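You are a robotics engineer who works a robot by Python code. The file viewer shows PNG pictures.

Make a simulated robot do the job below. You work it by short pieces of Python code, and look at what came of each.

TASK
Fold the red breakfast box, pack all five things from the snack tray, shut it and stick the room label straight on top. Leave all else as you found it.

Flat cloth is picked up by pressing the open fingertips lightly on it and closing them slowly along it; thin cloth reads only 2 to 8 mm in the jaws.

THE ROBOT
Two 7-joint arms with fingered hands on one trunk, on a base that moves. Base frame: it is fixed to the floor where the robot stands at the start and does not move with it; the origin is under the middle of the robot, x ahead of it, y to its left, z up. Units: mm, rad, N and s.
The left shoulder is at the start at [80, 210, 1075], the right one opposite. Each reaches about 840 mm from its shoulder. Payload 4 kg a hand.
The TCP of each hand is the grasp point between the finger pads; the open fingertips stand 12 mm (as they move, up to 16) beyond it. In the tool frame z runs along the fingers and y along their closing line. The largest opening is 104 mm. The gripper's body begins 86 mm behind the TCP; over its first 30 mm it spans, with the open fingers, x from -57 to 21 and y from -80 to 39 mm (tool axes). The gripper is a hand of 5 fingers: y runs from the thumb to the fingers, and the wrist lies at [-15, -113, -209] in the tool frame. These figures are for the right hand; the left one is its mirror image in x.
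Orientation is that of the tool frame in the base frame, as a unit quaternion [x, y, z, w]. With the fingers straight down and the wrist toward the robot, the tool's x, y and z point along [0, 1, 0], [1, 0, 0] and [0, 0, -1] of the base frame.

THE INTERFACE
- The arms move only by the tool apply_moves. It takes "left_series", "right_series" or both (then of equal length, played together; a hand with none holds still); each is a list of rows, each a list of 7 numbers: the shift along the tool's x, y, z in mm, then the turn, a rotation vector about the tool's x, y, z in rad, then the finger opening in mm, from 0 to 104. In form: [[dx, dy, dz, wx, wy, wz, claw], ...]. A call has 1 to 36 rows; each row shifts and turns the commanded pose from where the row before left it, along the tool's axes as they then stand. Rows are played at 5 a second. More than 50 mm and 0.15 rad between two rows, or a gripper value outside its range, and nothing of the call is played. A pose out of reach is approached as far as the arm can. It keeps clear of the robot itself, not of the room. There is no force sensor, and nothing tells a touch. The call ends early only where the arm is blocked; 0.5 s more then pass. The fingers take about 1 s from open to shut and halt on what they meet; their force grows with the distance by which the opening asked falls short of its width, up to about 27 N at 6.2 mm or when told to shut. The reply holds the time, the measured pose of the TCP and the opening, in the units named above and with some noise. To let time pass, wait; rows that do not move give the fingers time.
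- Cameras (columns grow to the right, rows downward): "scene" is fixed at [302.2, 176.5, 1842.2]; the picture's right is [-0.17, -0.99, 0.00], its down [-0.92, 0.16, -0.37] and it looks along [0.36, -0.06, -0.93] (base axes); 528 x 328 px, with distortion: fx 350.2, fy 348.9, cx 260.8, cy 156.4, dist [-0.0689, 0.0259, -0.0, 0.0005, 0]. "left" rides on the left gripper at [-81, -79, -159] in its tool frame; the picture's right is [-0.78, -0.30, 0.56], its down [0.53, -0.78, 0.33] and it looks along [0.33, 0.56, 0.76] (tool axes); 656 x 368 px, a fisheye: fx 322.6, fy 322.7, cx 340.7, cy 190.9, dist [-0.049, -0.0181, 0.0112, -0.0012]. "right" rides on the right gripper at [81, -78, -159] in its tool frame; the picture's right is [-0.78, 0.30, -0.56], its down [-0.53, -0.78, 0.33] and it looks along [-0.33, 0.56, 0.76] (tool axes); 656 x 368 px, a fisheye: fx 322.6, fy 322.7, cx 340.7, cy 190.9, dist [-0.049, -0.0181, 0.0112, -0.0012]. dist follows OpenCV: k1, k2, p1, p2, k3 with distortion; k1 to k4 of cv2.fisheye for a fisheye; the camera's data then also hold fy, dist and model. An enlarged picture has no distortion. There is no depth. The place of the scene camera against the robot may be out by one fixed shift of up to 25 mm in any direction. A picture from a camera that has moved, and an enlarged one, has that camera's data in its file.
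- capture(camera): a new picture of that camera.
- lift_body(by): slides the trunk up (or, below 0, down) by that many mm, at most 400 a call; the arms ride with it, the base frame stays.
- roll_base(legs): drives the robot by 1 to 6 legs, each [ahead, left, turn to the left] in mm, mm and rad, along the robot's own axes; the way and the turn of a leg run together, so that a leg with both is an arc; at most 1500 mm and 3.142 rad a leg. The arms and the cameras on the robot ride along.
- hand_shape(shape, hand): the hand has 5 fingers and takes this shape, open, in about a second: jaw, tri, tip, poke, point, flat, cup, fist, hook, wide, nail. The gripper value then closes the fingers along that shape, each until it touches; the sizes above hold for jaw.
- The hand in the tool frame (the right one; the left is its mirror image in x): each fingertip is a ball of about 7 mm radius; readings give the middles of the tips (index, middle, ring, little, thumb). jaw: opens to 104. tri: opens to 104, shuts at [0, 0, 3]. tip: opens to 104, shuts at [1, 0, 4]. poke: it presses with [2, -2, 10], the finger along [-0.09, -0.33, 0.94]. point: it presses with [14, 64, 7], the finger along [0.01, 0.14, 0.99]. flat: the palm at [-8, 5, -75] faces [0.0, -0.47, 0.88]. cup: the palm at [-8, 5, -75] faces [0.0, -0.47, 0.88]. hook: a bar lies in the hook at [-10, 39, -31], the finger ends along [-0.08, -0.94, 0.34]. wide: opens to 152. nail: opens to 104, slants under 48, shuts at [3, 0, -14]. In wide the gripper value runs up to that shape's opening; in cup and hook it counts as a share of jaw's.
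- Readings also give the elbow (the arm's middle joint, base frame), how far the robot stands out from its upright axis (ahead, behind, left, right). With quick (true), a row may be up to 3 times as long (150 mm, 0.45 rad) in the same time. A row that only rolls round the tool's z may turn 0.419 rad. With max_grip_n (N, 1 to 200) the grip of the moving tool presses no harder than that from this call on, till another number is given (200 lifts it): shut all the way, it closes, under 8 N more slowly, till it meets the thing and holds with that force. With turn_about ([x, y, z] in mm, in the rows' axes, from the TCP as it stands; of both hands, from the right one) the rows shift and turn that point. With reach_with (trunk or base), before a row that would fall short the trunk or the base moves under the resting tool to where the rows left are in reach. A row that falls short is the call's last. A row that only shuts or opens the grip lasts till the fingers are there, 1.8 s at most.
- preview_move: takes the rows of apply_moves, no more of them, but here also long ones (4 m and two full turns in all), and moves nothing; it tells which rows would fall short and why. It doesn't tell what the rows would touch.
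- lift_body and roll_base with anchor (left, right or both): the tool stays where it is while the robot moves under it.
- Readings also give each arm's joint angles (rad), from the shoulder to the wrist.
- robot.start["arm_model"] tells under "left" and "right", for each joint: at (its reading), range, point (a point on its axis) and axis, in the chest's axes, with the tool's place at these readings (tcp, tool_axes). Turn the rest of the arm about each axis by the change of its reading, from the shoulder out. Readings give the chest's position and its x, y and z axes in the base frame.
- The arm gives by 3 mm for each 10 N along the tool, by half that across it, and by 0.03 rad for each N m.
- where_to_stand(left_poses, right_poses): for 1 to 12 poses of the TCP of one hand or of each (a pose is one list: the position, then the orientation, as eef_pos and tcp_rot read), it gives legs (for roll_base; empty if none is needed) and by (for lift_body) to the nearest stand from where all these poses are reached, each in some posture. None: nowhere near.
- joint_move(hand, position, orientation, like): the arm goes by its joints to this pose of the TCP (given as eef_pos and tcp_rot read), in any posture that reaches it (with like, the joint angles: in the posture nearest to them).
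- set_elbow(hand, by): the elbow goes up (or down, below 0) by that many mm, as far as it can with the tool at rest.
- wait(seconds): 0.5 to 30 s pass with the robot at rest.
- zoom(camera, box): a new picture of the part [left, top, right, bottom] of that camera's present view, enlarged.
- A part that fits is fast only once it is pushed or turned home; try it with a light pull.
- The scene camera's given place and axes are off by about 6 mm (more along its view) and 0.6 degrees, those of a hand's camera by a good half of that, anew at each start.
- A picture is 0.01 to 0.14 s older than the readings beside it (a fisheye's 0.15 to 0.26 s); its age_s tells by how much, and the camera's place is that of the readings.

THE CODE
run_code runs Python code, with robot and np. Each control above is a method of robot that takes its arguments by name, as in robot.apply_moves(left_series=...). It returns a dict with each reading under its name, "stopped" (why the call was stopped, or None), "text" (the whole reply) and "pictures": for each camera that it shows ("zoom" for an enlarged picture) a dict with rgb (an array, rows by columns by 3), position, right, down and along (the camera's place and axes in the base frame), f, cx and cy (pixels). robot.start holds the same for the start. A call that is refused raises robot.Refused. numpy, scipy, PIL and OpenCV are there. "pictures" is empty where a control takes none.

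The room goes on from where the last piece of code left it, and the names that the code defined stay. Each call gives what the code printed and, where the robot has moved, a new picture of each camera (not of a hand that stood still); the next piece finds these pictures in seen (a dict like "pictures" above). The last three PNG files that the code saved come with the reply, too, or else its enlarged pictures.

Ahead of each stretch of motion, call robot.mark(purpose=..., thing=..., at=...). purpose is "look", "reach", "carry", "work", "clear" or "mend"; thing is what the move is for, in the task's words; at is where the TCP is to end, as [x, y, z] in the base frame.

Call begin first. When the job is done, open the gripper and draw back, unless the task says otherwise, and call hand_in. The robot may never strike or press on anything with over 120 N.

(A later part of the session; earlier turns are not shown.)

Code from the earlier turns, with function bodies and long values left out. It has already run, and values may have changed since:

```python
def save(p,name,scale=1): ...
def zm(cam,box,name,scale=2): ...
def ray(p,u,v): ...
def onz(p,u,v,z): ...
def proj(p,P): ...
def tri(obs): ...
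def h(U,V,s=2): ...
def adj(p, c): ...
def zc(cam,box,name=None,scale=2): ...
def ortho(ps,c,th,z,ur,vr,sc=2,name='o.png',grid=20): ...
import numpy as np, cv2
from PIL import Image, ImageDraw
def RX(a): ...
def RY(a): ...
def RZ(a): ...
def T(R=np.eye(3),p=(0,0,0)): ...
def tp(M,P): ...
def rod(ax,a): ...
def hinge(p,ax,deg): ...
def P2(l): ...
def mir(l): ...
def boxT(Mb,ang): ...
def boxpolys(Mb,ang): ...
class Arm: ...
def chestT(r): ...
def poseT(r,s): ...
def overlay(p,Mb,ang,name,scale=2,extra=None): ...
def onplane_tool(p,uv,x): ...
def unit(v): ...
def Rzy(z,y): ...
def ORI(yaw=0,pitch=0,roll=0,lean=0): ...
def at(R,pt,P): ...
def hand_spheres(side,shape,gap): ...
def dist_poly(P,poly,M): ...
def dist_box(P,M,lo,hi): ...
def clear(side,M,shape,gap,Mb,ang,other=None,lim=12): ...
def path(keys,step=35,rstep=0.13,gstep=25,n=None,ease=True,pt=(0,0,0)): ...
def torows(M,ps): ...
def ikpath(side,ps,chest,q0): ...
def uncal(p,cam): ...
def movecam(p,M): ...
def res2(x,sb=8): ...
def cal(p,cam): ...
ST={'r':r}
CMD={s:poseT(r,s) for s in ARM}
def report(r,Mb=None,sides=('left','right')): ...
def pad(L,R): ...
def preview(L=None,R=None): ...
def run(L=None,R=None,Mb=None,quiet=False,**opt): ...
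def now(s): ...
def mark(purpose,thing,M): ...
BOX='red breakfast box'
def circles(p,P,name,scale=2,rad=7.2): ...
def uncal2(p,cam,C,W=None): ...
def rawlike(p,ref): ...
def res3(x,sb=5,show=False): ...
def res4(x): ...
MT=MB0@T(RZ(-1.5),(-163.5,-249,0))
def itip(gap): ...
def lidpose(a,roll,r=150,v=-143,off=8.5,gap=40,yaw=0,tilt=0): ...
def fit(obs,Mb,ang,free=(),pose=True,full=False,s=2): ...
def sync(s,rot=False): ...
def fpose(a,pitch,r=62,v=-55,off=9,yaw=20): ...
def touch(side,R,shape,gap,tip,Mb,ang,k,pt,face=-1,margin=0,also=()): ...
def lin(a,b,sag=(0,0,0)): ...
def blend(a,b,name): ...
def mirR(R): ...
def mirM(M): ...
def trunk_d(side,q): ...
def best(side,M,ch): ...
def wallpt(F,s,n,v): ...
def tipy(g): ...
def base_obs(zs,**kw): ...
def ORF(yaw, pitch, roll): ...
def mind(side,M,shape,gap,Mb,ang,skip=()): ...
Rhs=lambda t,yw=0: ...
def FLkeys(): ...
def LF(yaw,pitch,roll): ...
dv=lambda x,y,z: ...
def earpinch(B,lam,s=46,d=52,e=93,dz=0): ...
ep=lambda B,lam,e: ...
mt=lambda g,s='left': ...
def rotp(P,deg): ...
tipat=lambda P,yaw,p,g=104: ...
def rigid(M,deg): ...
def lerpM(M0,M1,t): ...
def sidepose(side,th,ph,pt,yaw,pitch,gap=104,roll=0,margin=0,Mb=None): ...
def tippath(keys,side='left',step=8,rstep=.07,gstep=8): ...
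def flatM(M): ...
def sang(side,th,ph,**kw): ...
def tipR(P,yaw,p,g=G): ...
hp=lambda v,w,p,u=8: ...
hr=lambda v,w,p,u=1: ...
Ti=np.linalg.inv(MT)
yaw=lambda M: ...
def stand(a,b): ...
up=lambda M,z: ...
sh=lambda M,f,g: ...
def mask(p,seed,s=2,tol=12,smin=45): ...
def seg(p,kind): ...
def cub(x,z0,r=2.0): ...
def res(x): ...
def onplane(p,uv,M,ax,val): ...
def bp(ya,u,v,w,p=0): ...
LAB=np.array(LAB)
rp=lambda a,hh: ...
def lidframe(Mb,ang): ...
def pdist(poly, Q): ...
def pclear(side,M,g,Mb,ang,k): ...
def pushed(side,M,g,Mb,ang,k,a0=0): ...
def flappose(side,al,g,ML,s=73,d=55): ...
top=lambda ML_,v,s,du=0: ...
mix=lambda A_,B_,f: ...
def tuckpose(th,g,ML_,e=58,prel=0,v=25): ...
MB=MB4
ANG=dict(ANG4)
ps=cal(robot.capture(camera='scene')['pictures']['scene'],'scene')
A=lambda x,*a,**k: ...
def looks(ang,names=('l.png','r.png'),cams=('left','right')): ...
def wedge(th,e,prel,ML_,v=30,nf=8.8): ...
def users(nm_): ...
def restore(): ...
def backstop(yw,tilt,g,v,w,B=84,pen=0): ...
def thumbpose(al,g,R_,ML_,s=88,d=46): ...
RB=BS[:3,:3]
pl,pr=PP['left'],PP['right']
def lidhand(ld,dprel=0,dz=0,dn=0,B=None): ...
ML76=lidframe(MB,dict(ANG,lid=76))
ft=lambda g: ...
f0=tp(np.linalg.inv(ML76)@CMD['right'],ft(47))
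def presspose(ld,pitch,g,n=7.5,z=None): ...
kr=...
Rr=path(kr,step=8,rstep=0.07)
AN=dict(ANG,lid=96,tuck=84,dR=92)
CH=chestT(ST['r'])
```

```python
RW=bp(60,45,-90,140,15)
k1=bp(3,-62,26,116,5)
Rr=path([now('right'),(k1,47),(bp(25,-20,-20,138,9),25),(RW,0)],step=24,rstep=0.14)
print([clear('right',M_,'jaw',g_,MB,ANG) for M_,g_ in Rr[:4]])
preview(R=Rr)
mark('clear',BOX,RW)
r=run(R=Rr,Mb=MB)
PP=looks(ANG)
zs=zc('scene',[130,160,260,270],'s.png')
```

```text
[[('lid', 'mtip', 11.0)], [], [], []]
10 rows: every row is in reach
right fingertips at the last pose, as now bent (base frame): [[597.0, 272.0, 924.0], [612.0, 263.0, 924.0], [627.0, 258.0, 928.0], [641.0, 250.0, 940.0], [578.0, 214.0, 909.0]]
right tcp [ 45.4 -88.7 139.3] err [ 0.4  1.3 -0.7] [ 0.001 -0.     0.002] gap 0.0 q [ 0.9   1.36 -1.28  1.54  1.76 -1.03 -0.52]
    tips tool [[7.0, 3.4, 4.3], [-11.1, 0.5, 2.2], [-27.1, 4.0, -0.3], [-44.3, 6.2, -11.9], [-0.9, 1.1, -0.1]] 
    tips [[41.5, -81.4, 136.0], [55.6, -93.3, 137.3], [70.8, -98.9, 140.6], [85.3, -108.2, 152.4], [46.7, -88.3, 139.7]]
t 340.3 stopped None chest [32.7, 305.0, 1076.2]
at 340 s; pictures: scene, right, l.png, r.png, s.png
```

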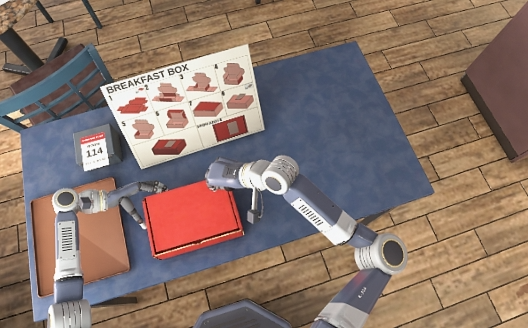

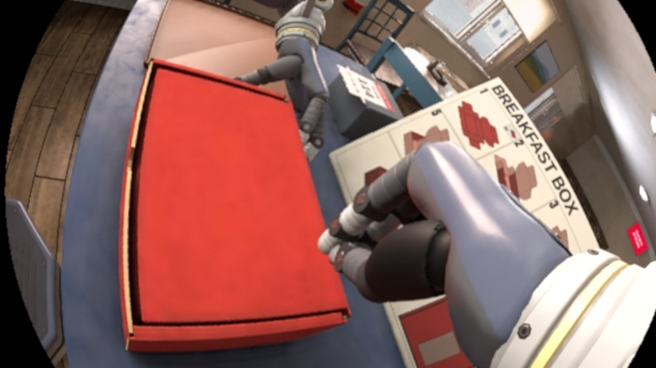

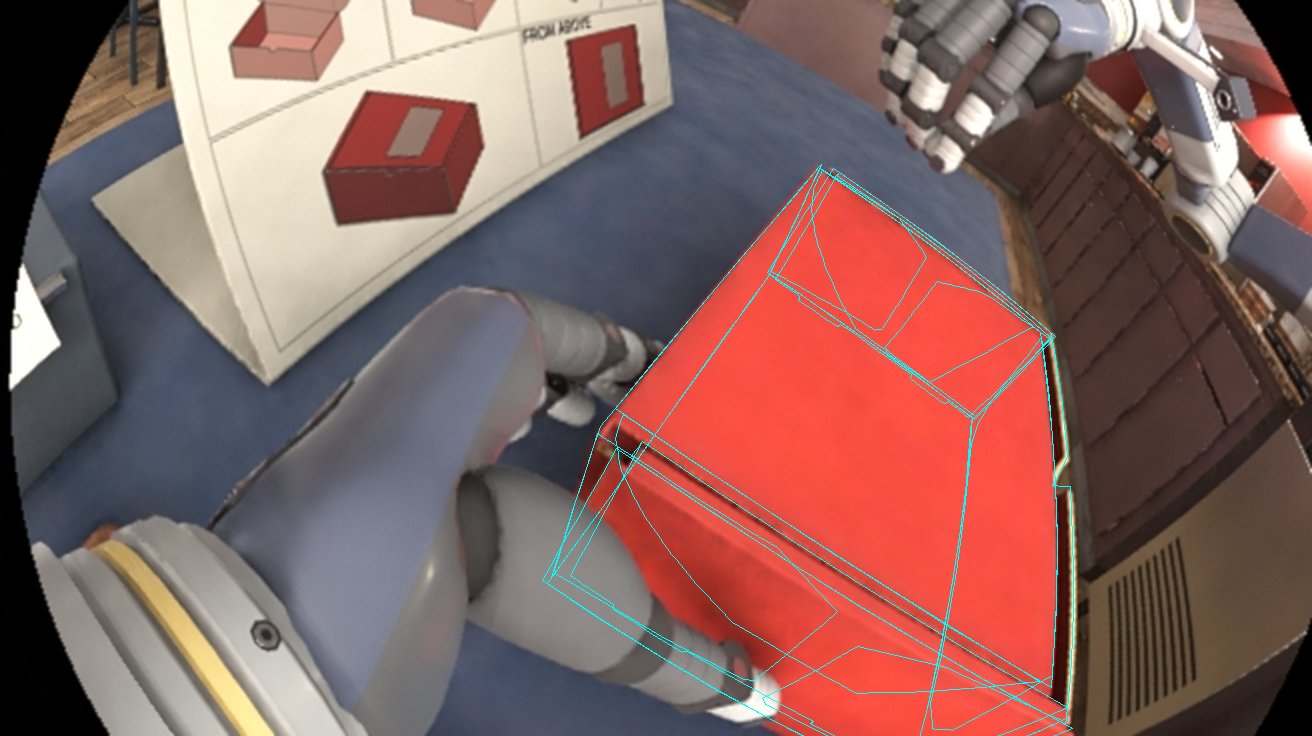

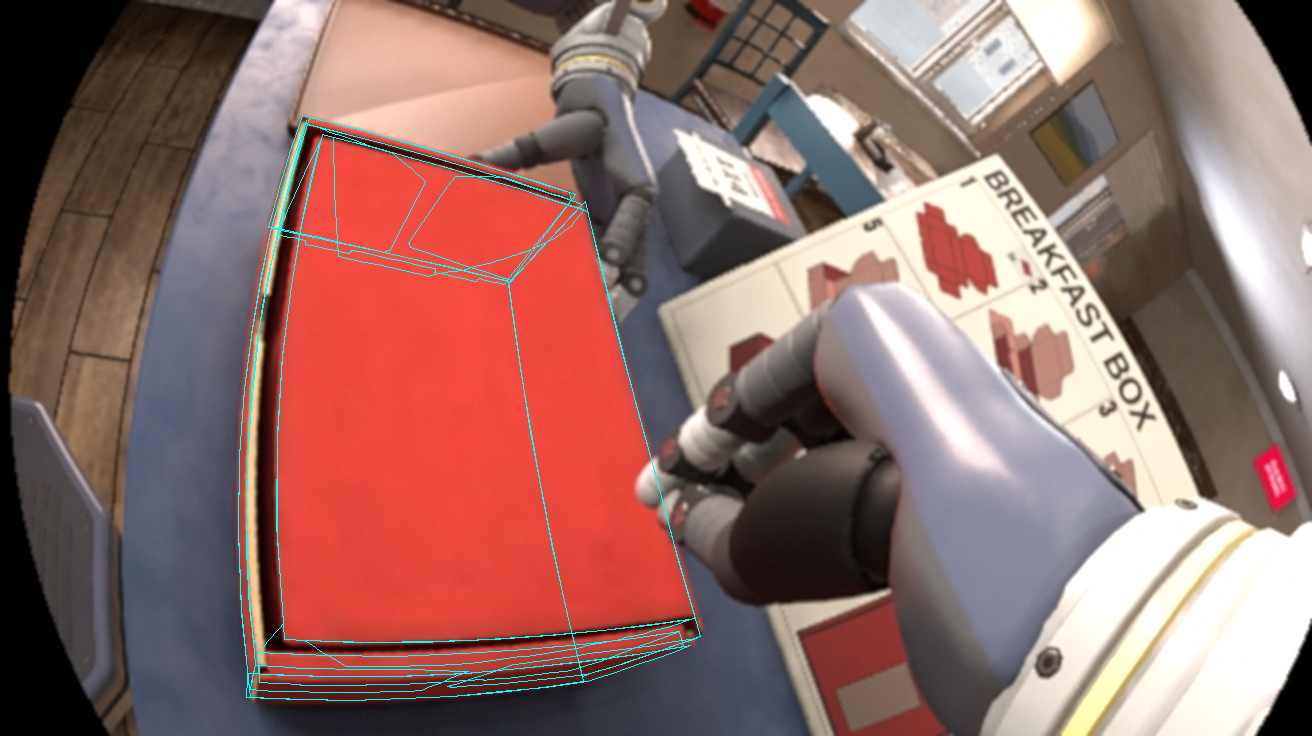

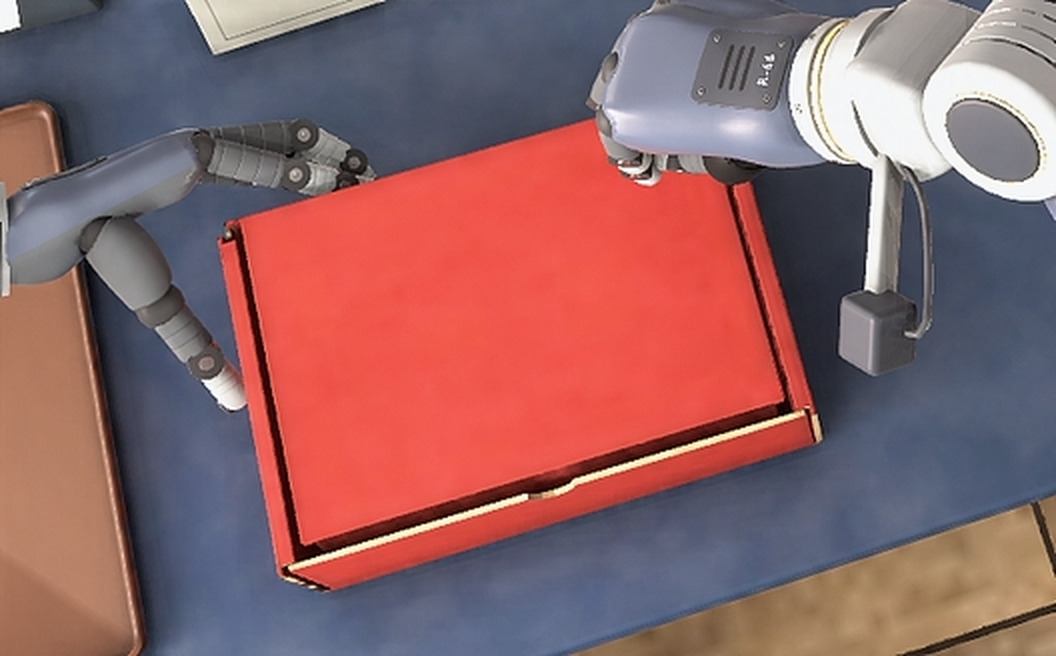

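```python
pl329=pl
zr=zc('right',[315,50,415,150],'zr.png')
c_=proj(zs if False else ps,LAB.mean(0))[0];print(c_)
zs2=zc('scene',[int(c_[0]-36),int(c_[1]-36),int(c_[0]+36),int(c_[1]+36)],'zs.png')
def crop(p,box,name,sc=6,pts=None):
    im=Image.fromarray(np.asarray(p['rgb']).astype(np.uint8)).crop(box).resize(((box[2]-box[0])*sc,(box[3]-box[1])*sc),Image.BICUBIC);d=ImageDraw.Draw(im)
    if pts is not None:
        for x in (proj(p,pts)+.5-A(box[:2]))*sc-.5: d.ellipse([x[0]-4,x[1]-4,x[0]+4,x[1]+4],outline='cyan')
    im.save(name)
crop(pl329,(40,40,180,180),'zl.png',6,LAB)
for p_ in (zr,zs2): print(((proj(p_,LAB)+.5)*2-.5).round(0).tolist())
```

```text
[ 94.34359344 151.00945038]
[[444.0, 639.0], [293.0, 259.0], [821.0, 537.0], [987.0, 883.0]]
[[672.0, 449.0], [438.0, 513.0], [402.0, 212.0], [627.0, 152.0]]
at 340 s; pictures: zr.png, zs.png, zl.png
```

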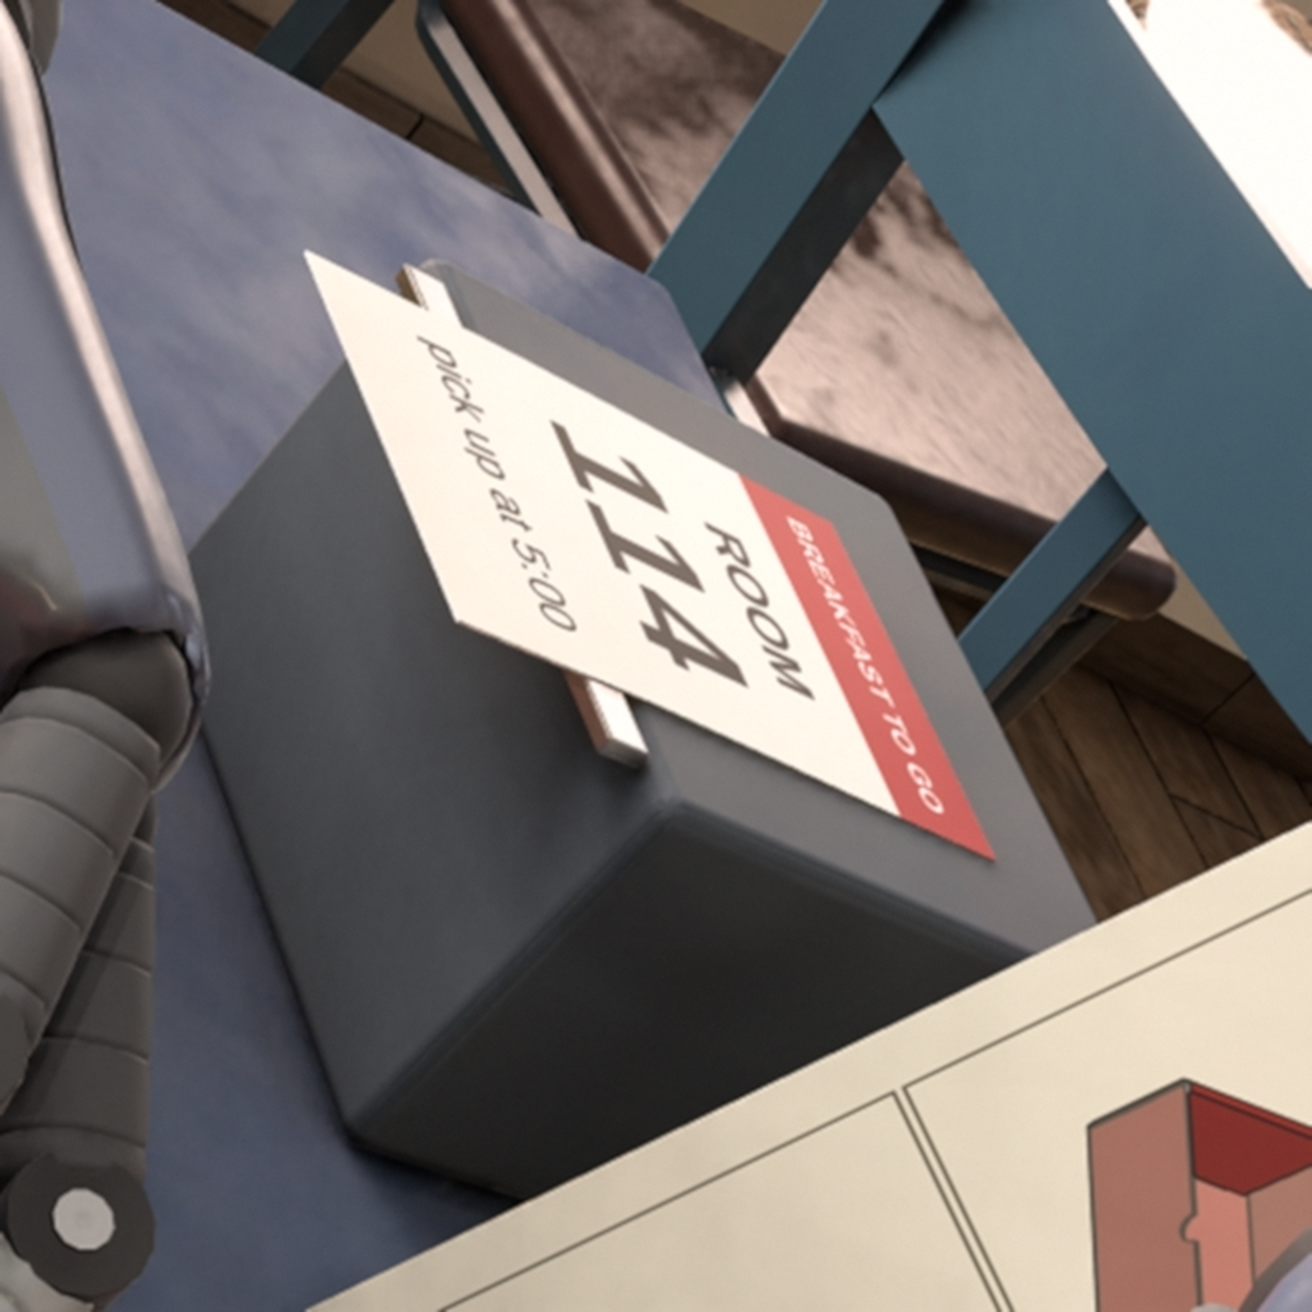

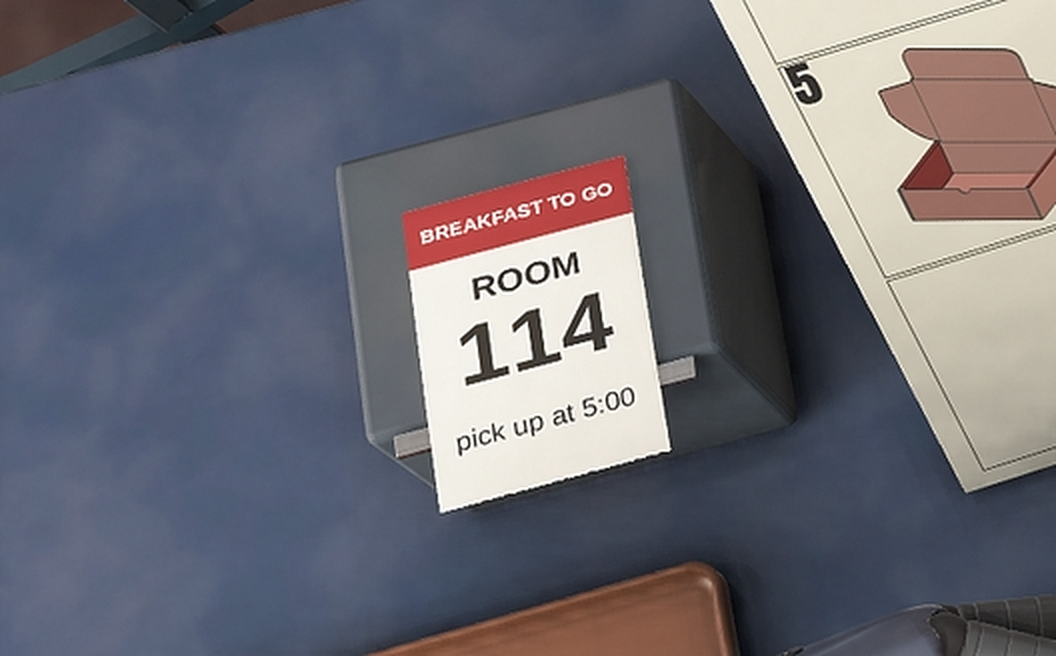

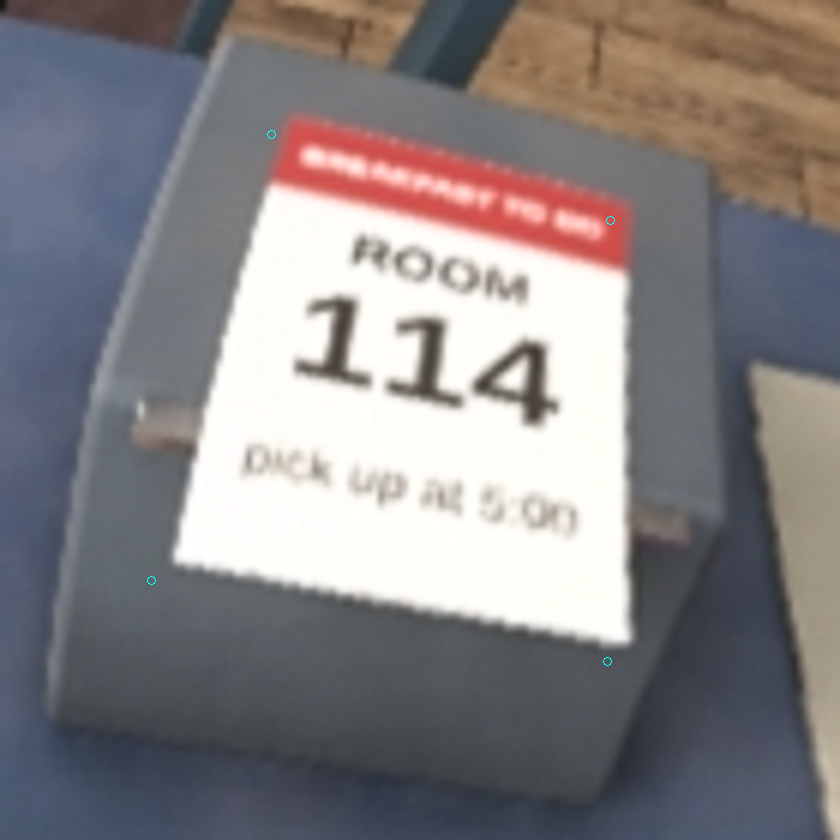

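```python
def cr(U,V,box=(40,40),sc=6): return ((U+.5)/sc-.5+box[0],(V+.5)/sc-.5+box[1])
OB={'nR':[(zr,*h(455,620)),(zs2,*h(671,451)),(pl329,*cr(631,643))],
    'nL':[(zr,*h(304,249)),(zs2,*h(440,513)),(pl329,*cr(173,562))],
    'fL':[(zr,*h(831,522)),(zs2,*h(403,211)),(pl329,*cr(291,115))],
    'fR':[(zr,*h(996,859)),(zs2,*h(625,156)),(pl329,*cr(629,201))],
    'lipR':[(zr,*h(612,742)),(zs2,*h(695,371))],'lipL':[(zr,*h(405,266)),(zs2,*h(395,450))]}
LB={}
for k,o in OB.items():
    x=tri(o);x=x[0] if isinstance(x,tuple) else x;LB[k]=x
    print(k,tp(Ti,x).round(1),[np.round((proj(p_,x)[0]-A([u_,v_]))/p_['f']*np.linalg.norm(x-p_['position']),1).tolist() for p_,u_,v_ in o])
    for pair in ((0,1),(0,2),(1,2)):
        if len(o)>2:
            y=tri([o[i_] for i_ in pair]);y=y[0] if isinstance(y,tuple) else y;print('     ',pair,tp(Ti,y).round(1))
print([np.linalg.norm(LB[a_]-LB[b_]).round(1) for a_,b_ in (('nR','nL'),('fR','fL'),('nR','fR'),('nL','fL'))])
```

```text
nR [372.2 939.2  74.7] [[0.5, -0.7], [0.4, -0.8], [-0.4, 1.1]]
      (0, 1) [372.4 939.9  73.5]
      (0, 2) [372.8 938.9  74.5]
      (1, 2) [371.  939.4  76.9]
nL [ 373.5 1015.3   74.5] [[0.5, -0.6], [0.4, -0.7], [-0.4, 1.0]]
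      (0, 1) [ 373.8 1016.    73.4]
      (0, 2) [ 374.  1015.1   74.3]
      (1, 2) [ 371.9 1014.9   77.1]
fL [ 486.8 1012.9   75.9] [[1.1, -0.5], [0.1, -0.0], [-0.5, 1.0]]
      (0, 1) [ 487.4 1013.7   74.6]
      (0, 2) [ 486.7 1012.8   75.9]
      (1, 2) [ 486.  1012.5   77.4]
fR [485.1 937.4  76.3] [[0.7, -0.7], [-0.1, -0.7], [-0.3, 1.4]]
      (0, 1) [485.2 937.6  75.2]
      (0, 2) [486.  937.4  76.1]
      (1, 2) [483.9 937.4  78. ]
lipR [398.6 928.2  73. ] [[0.1, 0.1], [-0.1, 0.1]]
lipL [ 400.4 1028.2   72.4] [[0.7, 0.4], [-0.3, 0.8]]
[np.float64(76.1), np.float64(75.5), np.float64(112.9), np.float64(113.3)]
at 340 s; pictures: none, as the robot has not moved
```

```python
LG=MT@T(ORI(-20,60),(390,976,76.7))
LP=MT@T(ORI(-20,60),(390-46,976+8,76.7+16))
WP=(15,-113,-209)
k1=CMD['left'].copy();k1[:3,3]+=MB[:3,:3]@A([16,24,22])
k2=T(mix(RB,LG[:3,:3],0.5),(0,0,0));w1=tp(k1,WP);w2=tp(LP,WP);k2[:3,3]=(w1+w2)/2+MT[:3,:3]@A([-10,15,40])-k2[:3,:3]@A(WP)
Ll=path([now('left'),(k1,104),(k2,70),(LP,36)],step=35,rstep=0.14,pt=WP)
def obst(M_,g_):
    S_,n_=hand_spheres('left','jaw',g_);Q_=tp(Ti@M_,S_[:,:3]);o={}
    def bx(lo,hi): return np.linalg.norm(np.maximum(0,np.maximum(A(lo)-Q_,Q_-A(hi))),axis=1)-S_[:,3]
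    for nm,d_ in (('table',Q_[:,2]-S_[:,3]),('card',bx((371,445,0),(560,875,260))),('disp',bx((399,918,0),(520,1035,75))),('label',bx((373,939,74.5),(487,1015,75.5)))):
        o[nm]=(n_[d_.argmin()],round(float(d_.min())))
    return o
for M_,g_ in Ll: print(tp(Ti,M_[:3,3]).round(0),round(g_),clear('left',M_,'jaw',g_,MB,ANG,lim=25)[:2],obst(M_,g_))
print(obst(LG,36))
preview(L=Ll+path([(LP,36),(LG,36)],step=20))
```

```text
[218. 850.  61.] 104 [('B', 'itip', 11.0), ('lid', 'i2', 14.2)] {'table': ('ltip', 27), 'card': ('palm', 64), 'disp': ('wrist', 89), 'label': ('palm', 70)}
[236. 860.  67.] 101 [] {'table': ('ltip', 35), 'card': ('r0', 52), 'disp': ('palm', 72), 'label': ('palm', 52)}
[255. 863.  61.] 96 [] {'table': ('ltip', 36), 'card': ('l1', 36), 'disp': ('palm', 59), 'label': ('palm', 36)}
[269. 869.  57.] 90 [] {'table': ('rtip', 39), 'card': ('r1', 26), 'disp': ('palm', 53), 'label': ('palm', 28)}
[279. 877.  57.] 84 [] {'table': ('ttip', 36), 'card': ('ltip', 21), 'disp': ('l1', 48), 'label': ('l0', 27)}
[288. 888.  59.] 79 [] {'table': ('ttip', 34), 'card': ('r2', 23), 'disp': ('l2', 43), 'label': ('l1', 21)}
[298. 899.  64.] 73 [] {'table': ('ttip', 37), 'card': ('m2', 25), 'disp': ('ltip', 36), 'label': ('l2', 15)}
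[310. 912.  71.] 67 [] {'table': ('ttip', 42), 'card': ('mtip', 27), 'disp': ('ltip', 30), 'label': ('ltip', 7)}
[322. 925.  77.] 62 [] {'table': ('ttip', 46), 'card': ('itip', 32), 'disp': ('rtip', 29), 'label': ('rtip', 9)}
[331. 938.  81.] 56 [] {'table': ('ttip', 49), 'card': ('itip', 42), 'disp': ('rtip', 28), 'label': ('rtip', 15)}
[339. 951.  85.] 50 [] {'table': ('ttip', 52), 'card': ('itip', 56), 'disp': ('rtip', 31), 'label': ('rtip', 21)}
[343. 964.  88.] 45 [] {'table': ('ttip', 55), 'card': ('itip', 70), 'disp': ('rtip', 35), 'label': ('mtip', 25)}
[344. 978.  91.] 39 [] {'table': ('wrist', 51), 'card': ('itip', 85), 'disp': ('rtip', 41), 'label': ('mtip', 29)}
[344. 984.  93.] 36 [] {'table': ('wrist', 41), 'card': ('itip', 92), 'disp': ('mtip', 45), 'label': ('mtip', 31)}
{'table': ('wrist', 25), 'card': ('itip', 83), 'disp': ('ttip', 12), 'label': ('t2', 8)}
18 rows: every row is in reach
left fingertips at the last pose, as now bent (base frame): [[774.0, 585.0, 905.0], [779.0, 601.0, 907.0], [780.0, 618.0, 909.0], [766.0, 636.0, 915.0], [718.0, 603.0, 805.0]]
at 340 s; pictures: scene
```

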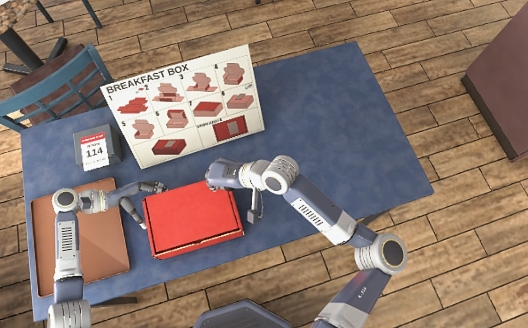

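```python
k2[:3,3]=(w1+w2)/2+MT[:3,:3]@A([-36,28,52])-k2[:3,:3]@A(WP)
Ll=path([now('left'),(k1,104),(k2,66),(LP,36)],step=35,rstep=0.14,pt=WP)
for M_,g_ in Ll:
    o=obst(M_,g_);print(tp(Ti,M_[:3,3]).round(0),round(g_),clear('left',M_,'jaw',g_,MB,ANG,lim=30)[:2],min(o.items(),key=lambda x:x[1][1]))
preview(L=Ll+path([(LP,36),(LG,36)],step=20))
print([k for k in ST['r'] if 'elbow' in k],tp(Ti,ST['r']['left_elbow']) if 'left_elbow' in ST['r'] else '')
```

```text
[218. 850.  61.] 104 [('B', 'itip', 11.1), ('lid', 'i2', 14.4)] ('table', ('ltip', 26))
[236. 862.  68.] 101 [('B', 'itip', 27.3), ('lid', 'itip', 27.8)] ('table', ('ltip', 37))
[251. 868.  66.] 95 [] ('label', ('palm', 39))
[258. 877.  65.] 88 [] ('card', ('m1', 38))
[261. 888.  66.] 82 [] ('card', ('m1', 43))
[263. 900.  70.] 76 [] ('label', ('l1', 43))
[271. 912.  76.] 69 [] ('label', ('ltip', 39))
[285. 924.  83.] 64 [] ('label', ('ltip', 34))
[300. 937.  88.] 59 [] ('label', ('rtip', 31))
[312. 948.  91.] 54 [] ('label', ('rtip', 30))
[323. 959.  93.] 49 [] ('label', ('rtip', 31))
[332. 970.  93.] 44 [] ('label', ('rtip', 32))
[340. 980.  93.] 39 [] ('label', ('mtip', 32))
[344. 984.  93.] 36 [] ('label', ('mtip', 31))
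18 rows: every row is in reach
left fingertips at the last pose, as now bent (base frame): [[774.0, 585.0, 905.0], [779.0, 601.0, 906.0], [779.0, 618.0, 908.0], [766.0, 637.0, 915.0], [718.0, 604.0, 805.0]]
['left_elbow', 'right_elbow'] [ -33.71799024 1077.56338201  137.4       ]
at 340 s; pictures: scene
```

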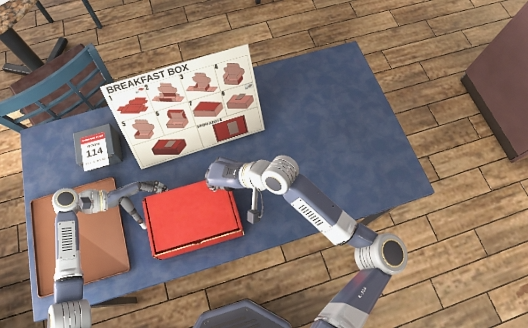

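```python
LABEL='room label'
mark('reach',LABEL,LG)
r=run(L=Ll,Mb=MT)
print(tp(Ti,r['left_elbow']))
LABC=A([LB[k] for k in ('nR','nL','fL','fR')])
pl=cal(robot.capture(camera='left')['pictures']['left'],'left')
c_=proj(pl,LABC);print(c_.round(0))
c0=c_.mean(0);zl=zc('left',[int(c0[0]-85),int(c0[1]-85),int(c0[0]+85),int(c0[1]+85)],'zl.png')
print(((proj(zl,LABC)+.5)*2-.5).round(0).tolist())
zr2=zc('right',[290,30,420,160],'zr.png')
```

```text
left tcp [340.8 985.7  93. ] err [-3.2  1.7  0.3] [-0.001  0.     0.   ] gap 34.7 q [ 0.57  0.52 -0.5   1.31  1.69 -0.41 -1.38]
    tips tool [[-6.5, 25.1, 4.1], [11.2, 25.4, 4.0], [27.3, 24.9, -0.2], [42.1, 27.9, -11.9], [0.8, -26.4, 2.7]] 
    tips [[353.7, 974.1, 112.7], [359.9, 990.7, 113.0], [361.7, 1007.2, 114.6], [358.7, 1024.0, 123.1], [330.9, 990.1, 68.8]]
t 344.2 stopped None chest [32.2, 305.0, 1076.2]
[-170.67149878 1068.06409266   26.1       ]
[[413. 238.]
 [323. 295.]
 [335. 268.]
 [395. 230.]]
[[954.0, 460.0], [328.0, 863.0], [410.0, 665.0], [822.0, 399.0]]
at 344 s; pictures: scene, left, zl.png, zr.png
```

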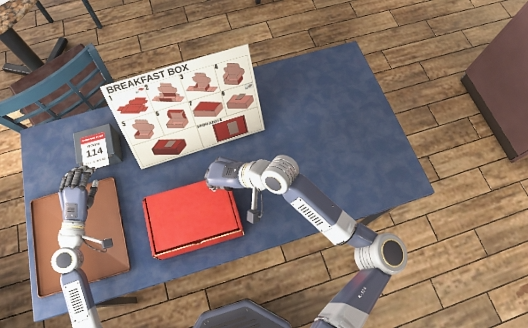

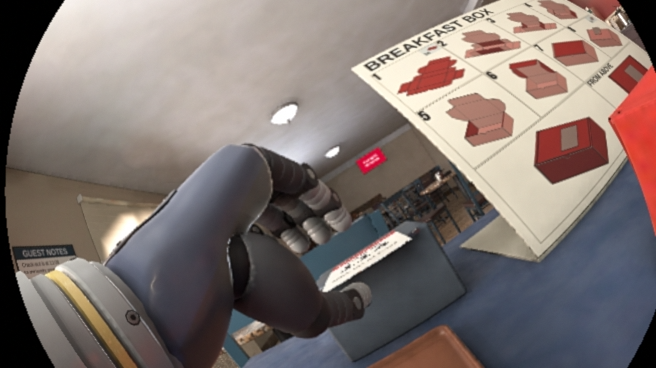

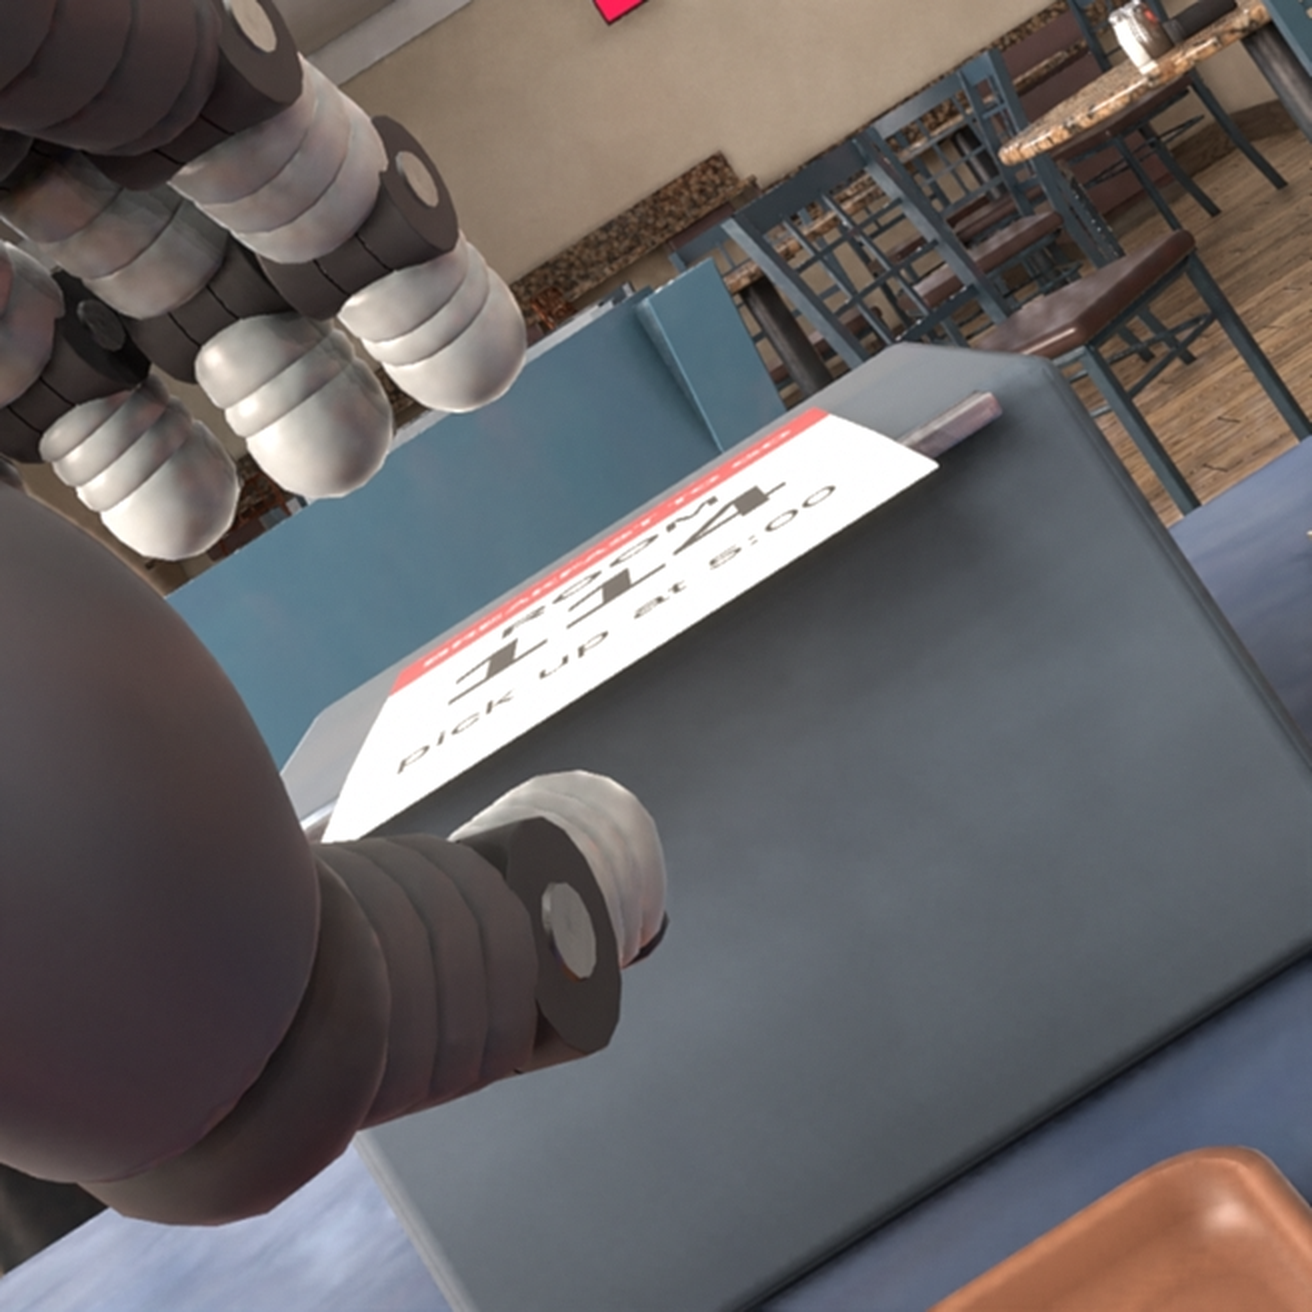

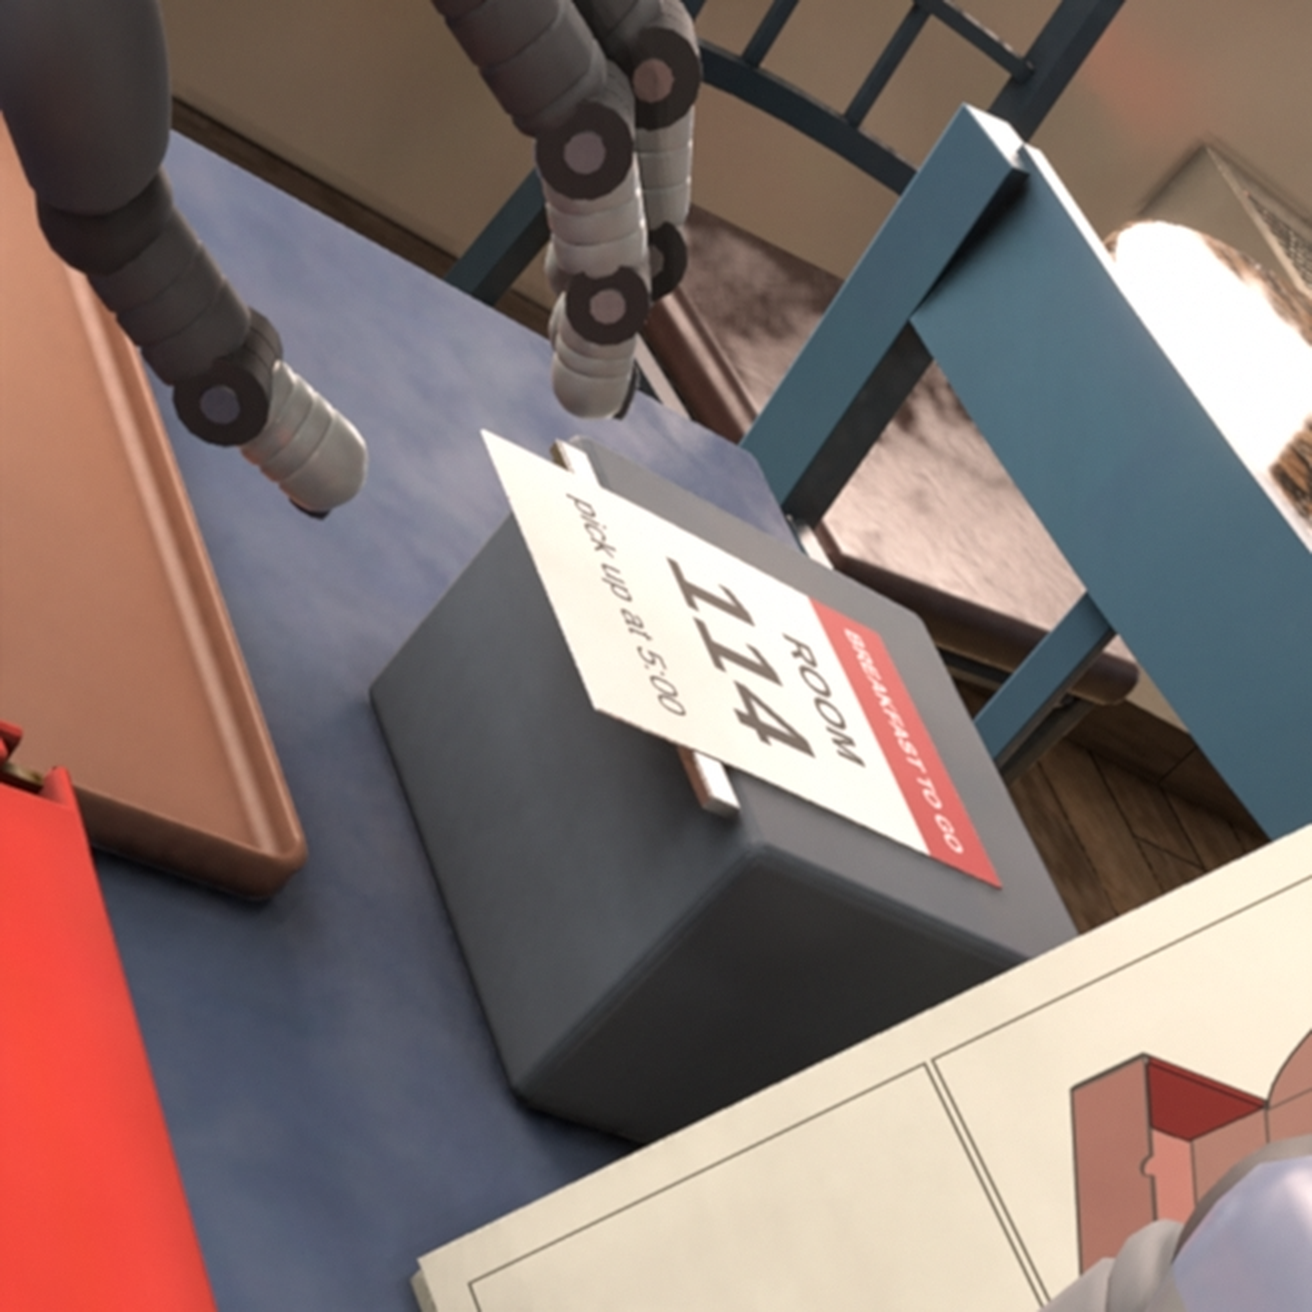

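```python
pr=cal(robot.capture(camera='right')['pictures']['right'],'right')
Wp=tp(poseT(r,'left'),WP);print(tp(Ti,Wp),proj(pr,Wp))
save(pr,'r.png',2)
c_=proj(ps,Wp)[0]
zs=zc('scene',[int(c_[0]-60),int(c_[1]-60),int(c_[0]+80),min(328,int(c_[1]+60))],'s.png')
print(robot.start['arm_model']['left'])
```

```text
[ 122.77400877 1080.9983459    99.66094411] [[213.59102512 -16.30184888]]
{'at': [1.09397, 1.15052, -0.45466, 1.77325, 0.9814, -2.01271, 0.0459], 'range': [[-1.8675, 1.8675], [-1.15192, 2.16421], [-2.56563, 2.56563], [0.03491, 2.56563], [-2.86234, 2.86234], [-2.00713, 2.00713], [-3.00197, 3.00197]], 'point': [[77.3, 210.0, 70.3], [77.5, 210.0, 0.3], [115.3, 283.0, -36.3], [192.3, 450.8, -138.2], [226.1, 430.4, -48.4], [320.0, 422.0, 132.4], [362.4, 422.0, 76.7]], 'axis': [[-0.0024, 0.0, 1.0], [0.8885, -0.4589, 0.0021], [-0.4199, -0.8112, 0.407], [0.717, -0.5715, -0.3992], [-0.4606, 0.0415, -0.8866], [-0.0365, -0.9989, -0.0278], [-0.6047, -0.0001, 0.7965]], 'slides': [False, False, False, False, False, False, False], 'tcp': [434.3, 407.0, -76.4], 'tool_axes': [[0.0, 1.0, 0.0001], [1.0, 0.0, 0.0036], [0.0036, 0.0001, -1.0]]}
at 344 s; pictures: r.png, s.png
```

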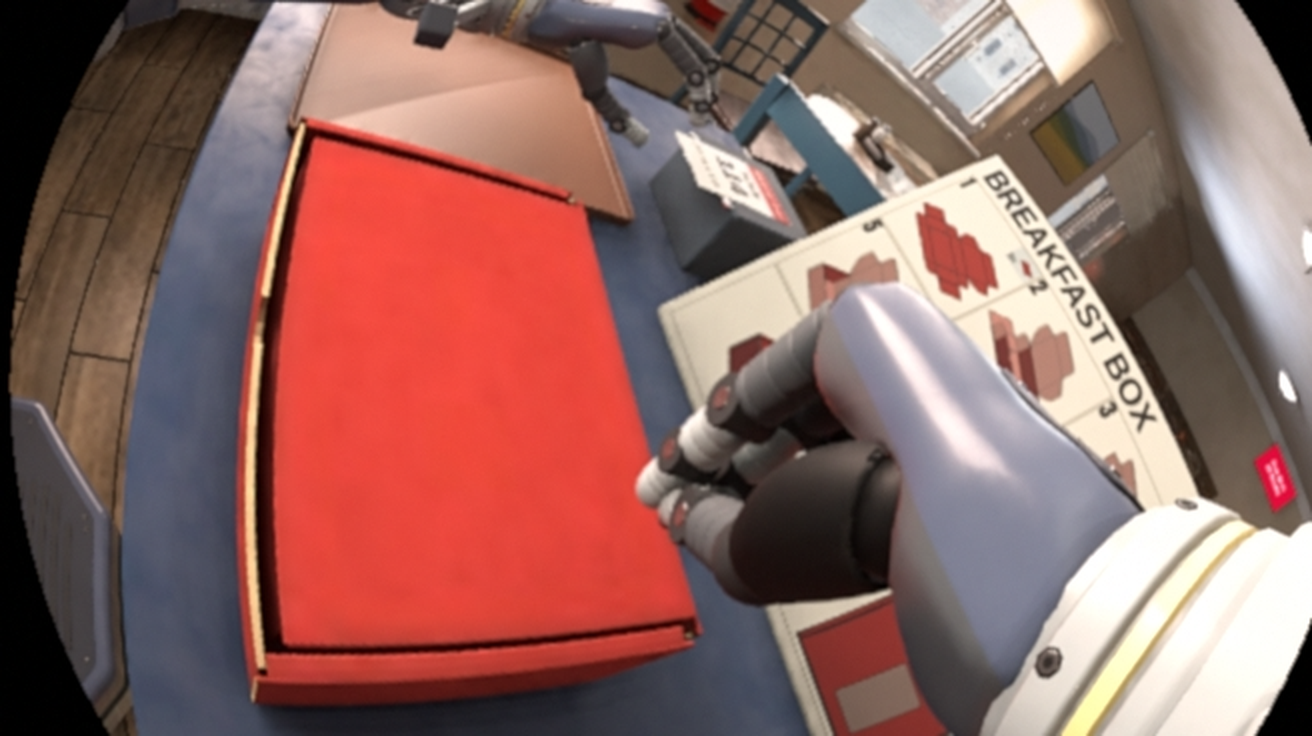

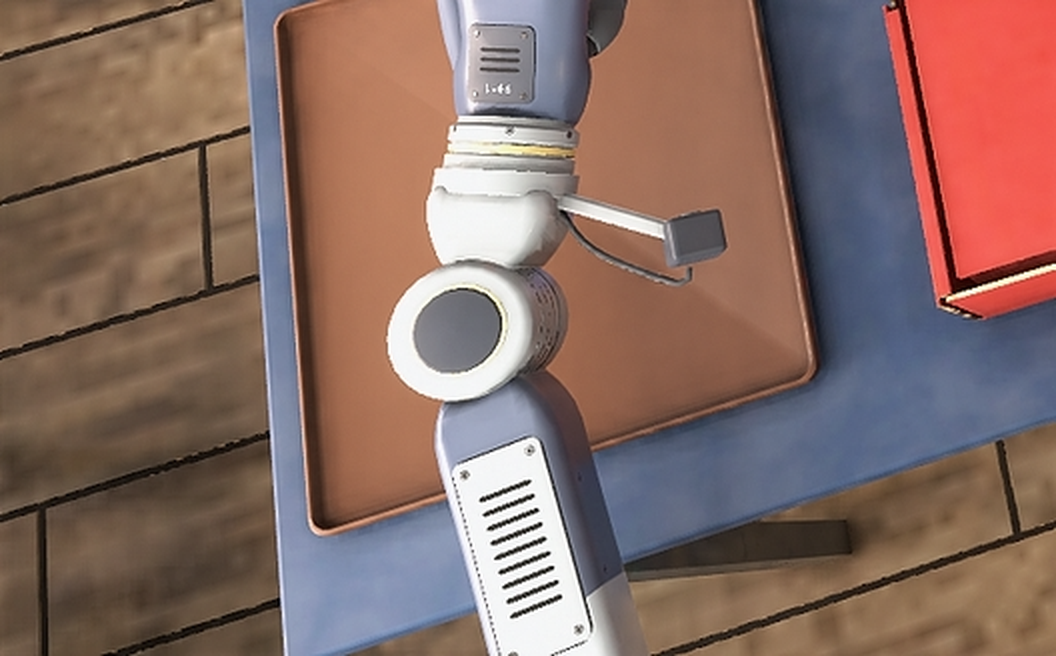

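```python
zw=zc('right',[150,0,290,70],None)
im=Image.fromarray(np.asarray(zw['rgb']).astype(np.uint8));im=im.resize((im.width*2,im.height*2),Image.LANCZOS);d_=ImageDraw.Draw(im)
for hh in (0,20,30,40,50,60,70):
    cir=A([tp(MT,(122.8+38*np.cos(t_),1081+38*np.sin(t_),hh)) for t_ in np.linspace(0,2*np.pi,40)])
    q_=(proj(zw,cir)+.5)*2-.5
    if hh in(30,50): d_.line([tuple(x) for x in q_],fill='cyan' if hh==30 else 'yellow')
im.save('zw.png')
S_,n_=hand_spheres('left','jaw',30);print(S_[-7:])
```

```text
[[  15.  -48. -123.   37.]
 [  15.  -70. -152.   42.]
 [  15.  -92. -181.   45.]
 [  15. -113. -209.   58.]
 [ -85.  -85. -168.   26.]
 [ -55.  -80. -162.   11.]
 [ -35.  -78. -160.   11.]]
at 344 s; pictures: zw.png
```

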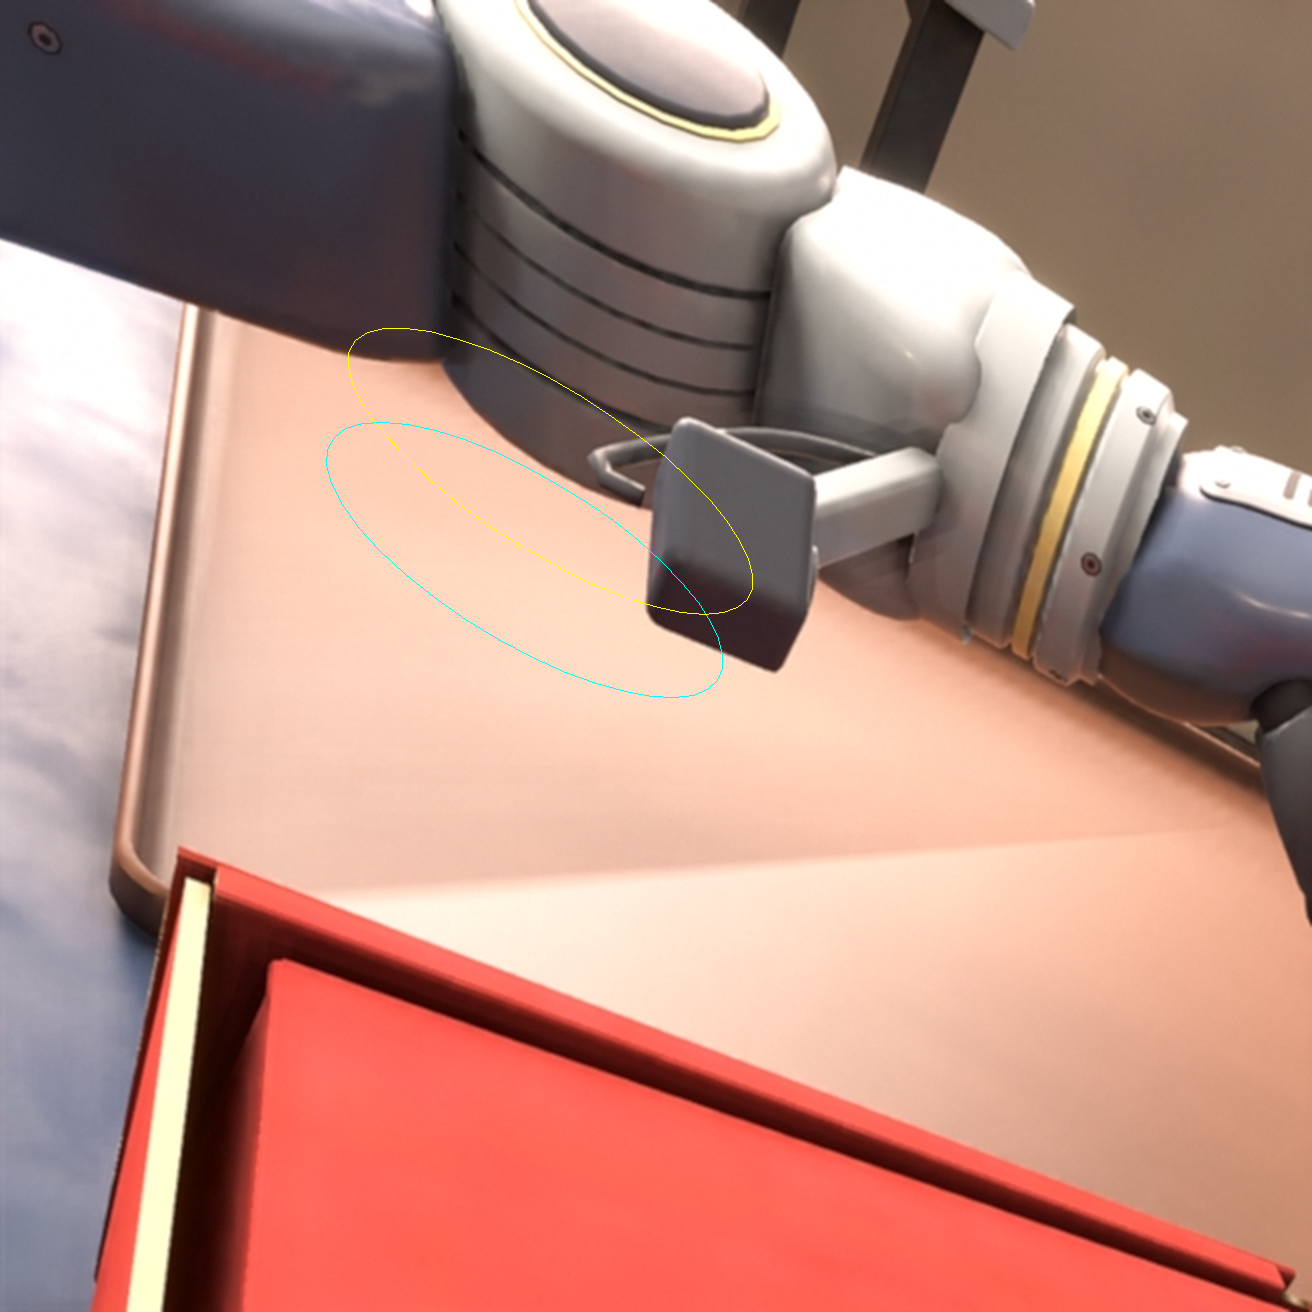

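```python
LG=MT@T(ORI(-20,61),(392,974.5,76.4))
Ll=path([now('left'),(LG,26)],step=13)
mark('reach',LABEL,LG)
r=run(L=Ll,Mb=MT)
print(tp(Ti,r['left_elbow']))
zr2=zc('right',[310,35,400,125],'zr.png')
zl=zc('left',[280,170,460,350],'zl.png')
```

```text
left tcp [389.  975.   77.6] err [-3.   0.5  1.2] [ 0.     0.001 -0.004] gap 25.3 q [ 0.38  0.63 -0.33  1.04  1.95 -0.43 -1.7 ]
    tips tool [[-6.3, 20.0, 3.6], [10.8, 20.1, 3.8], [26.8, 20.5, -0.4], [42.0, 24.0, -11.6], [-0.6, -20.7, 3.7]] 
    tips [[398.9, 964.7, 93.3], [405.1, 980.7, 93.3], [407.3, 996.9, 95.7], [405.0, 1013.9, 104.2], [382.4, 976.8, 57.7]]
t 345.8 stopped None chest [32.4, 305.0, 1076.2]
[-127.61043989 1050.52455996   44.9       ]
at 346 s; pictures: scene, left, zr.png, zl.png
```

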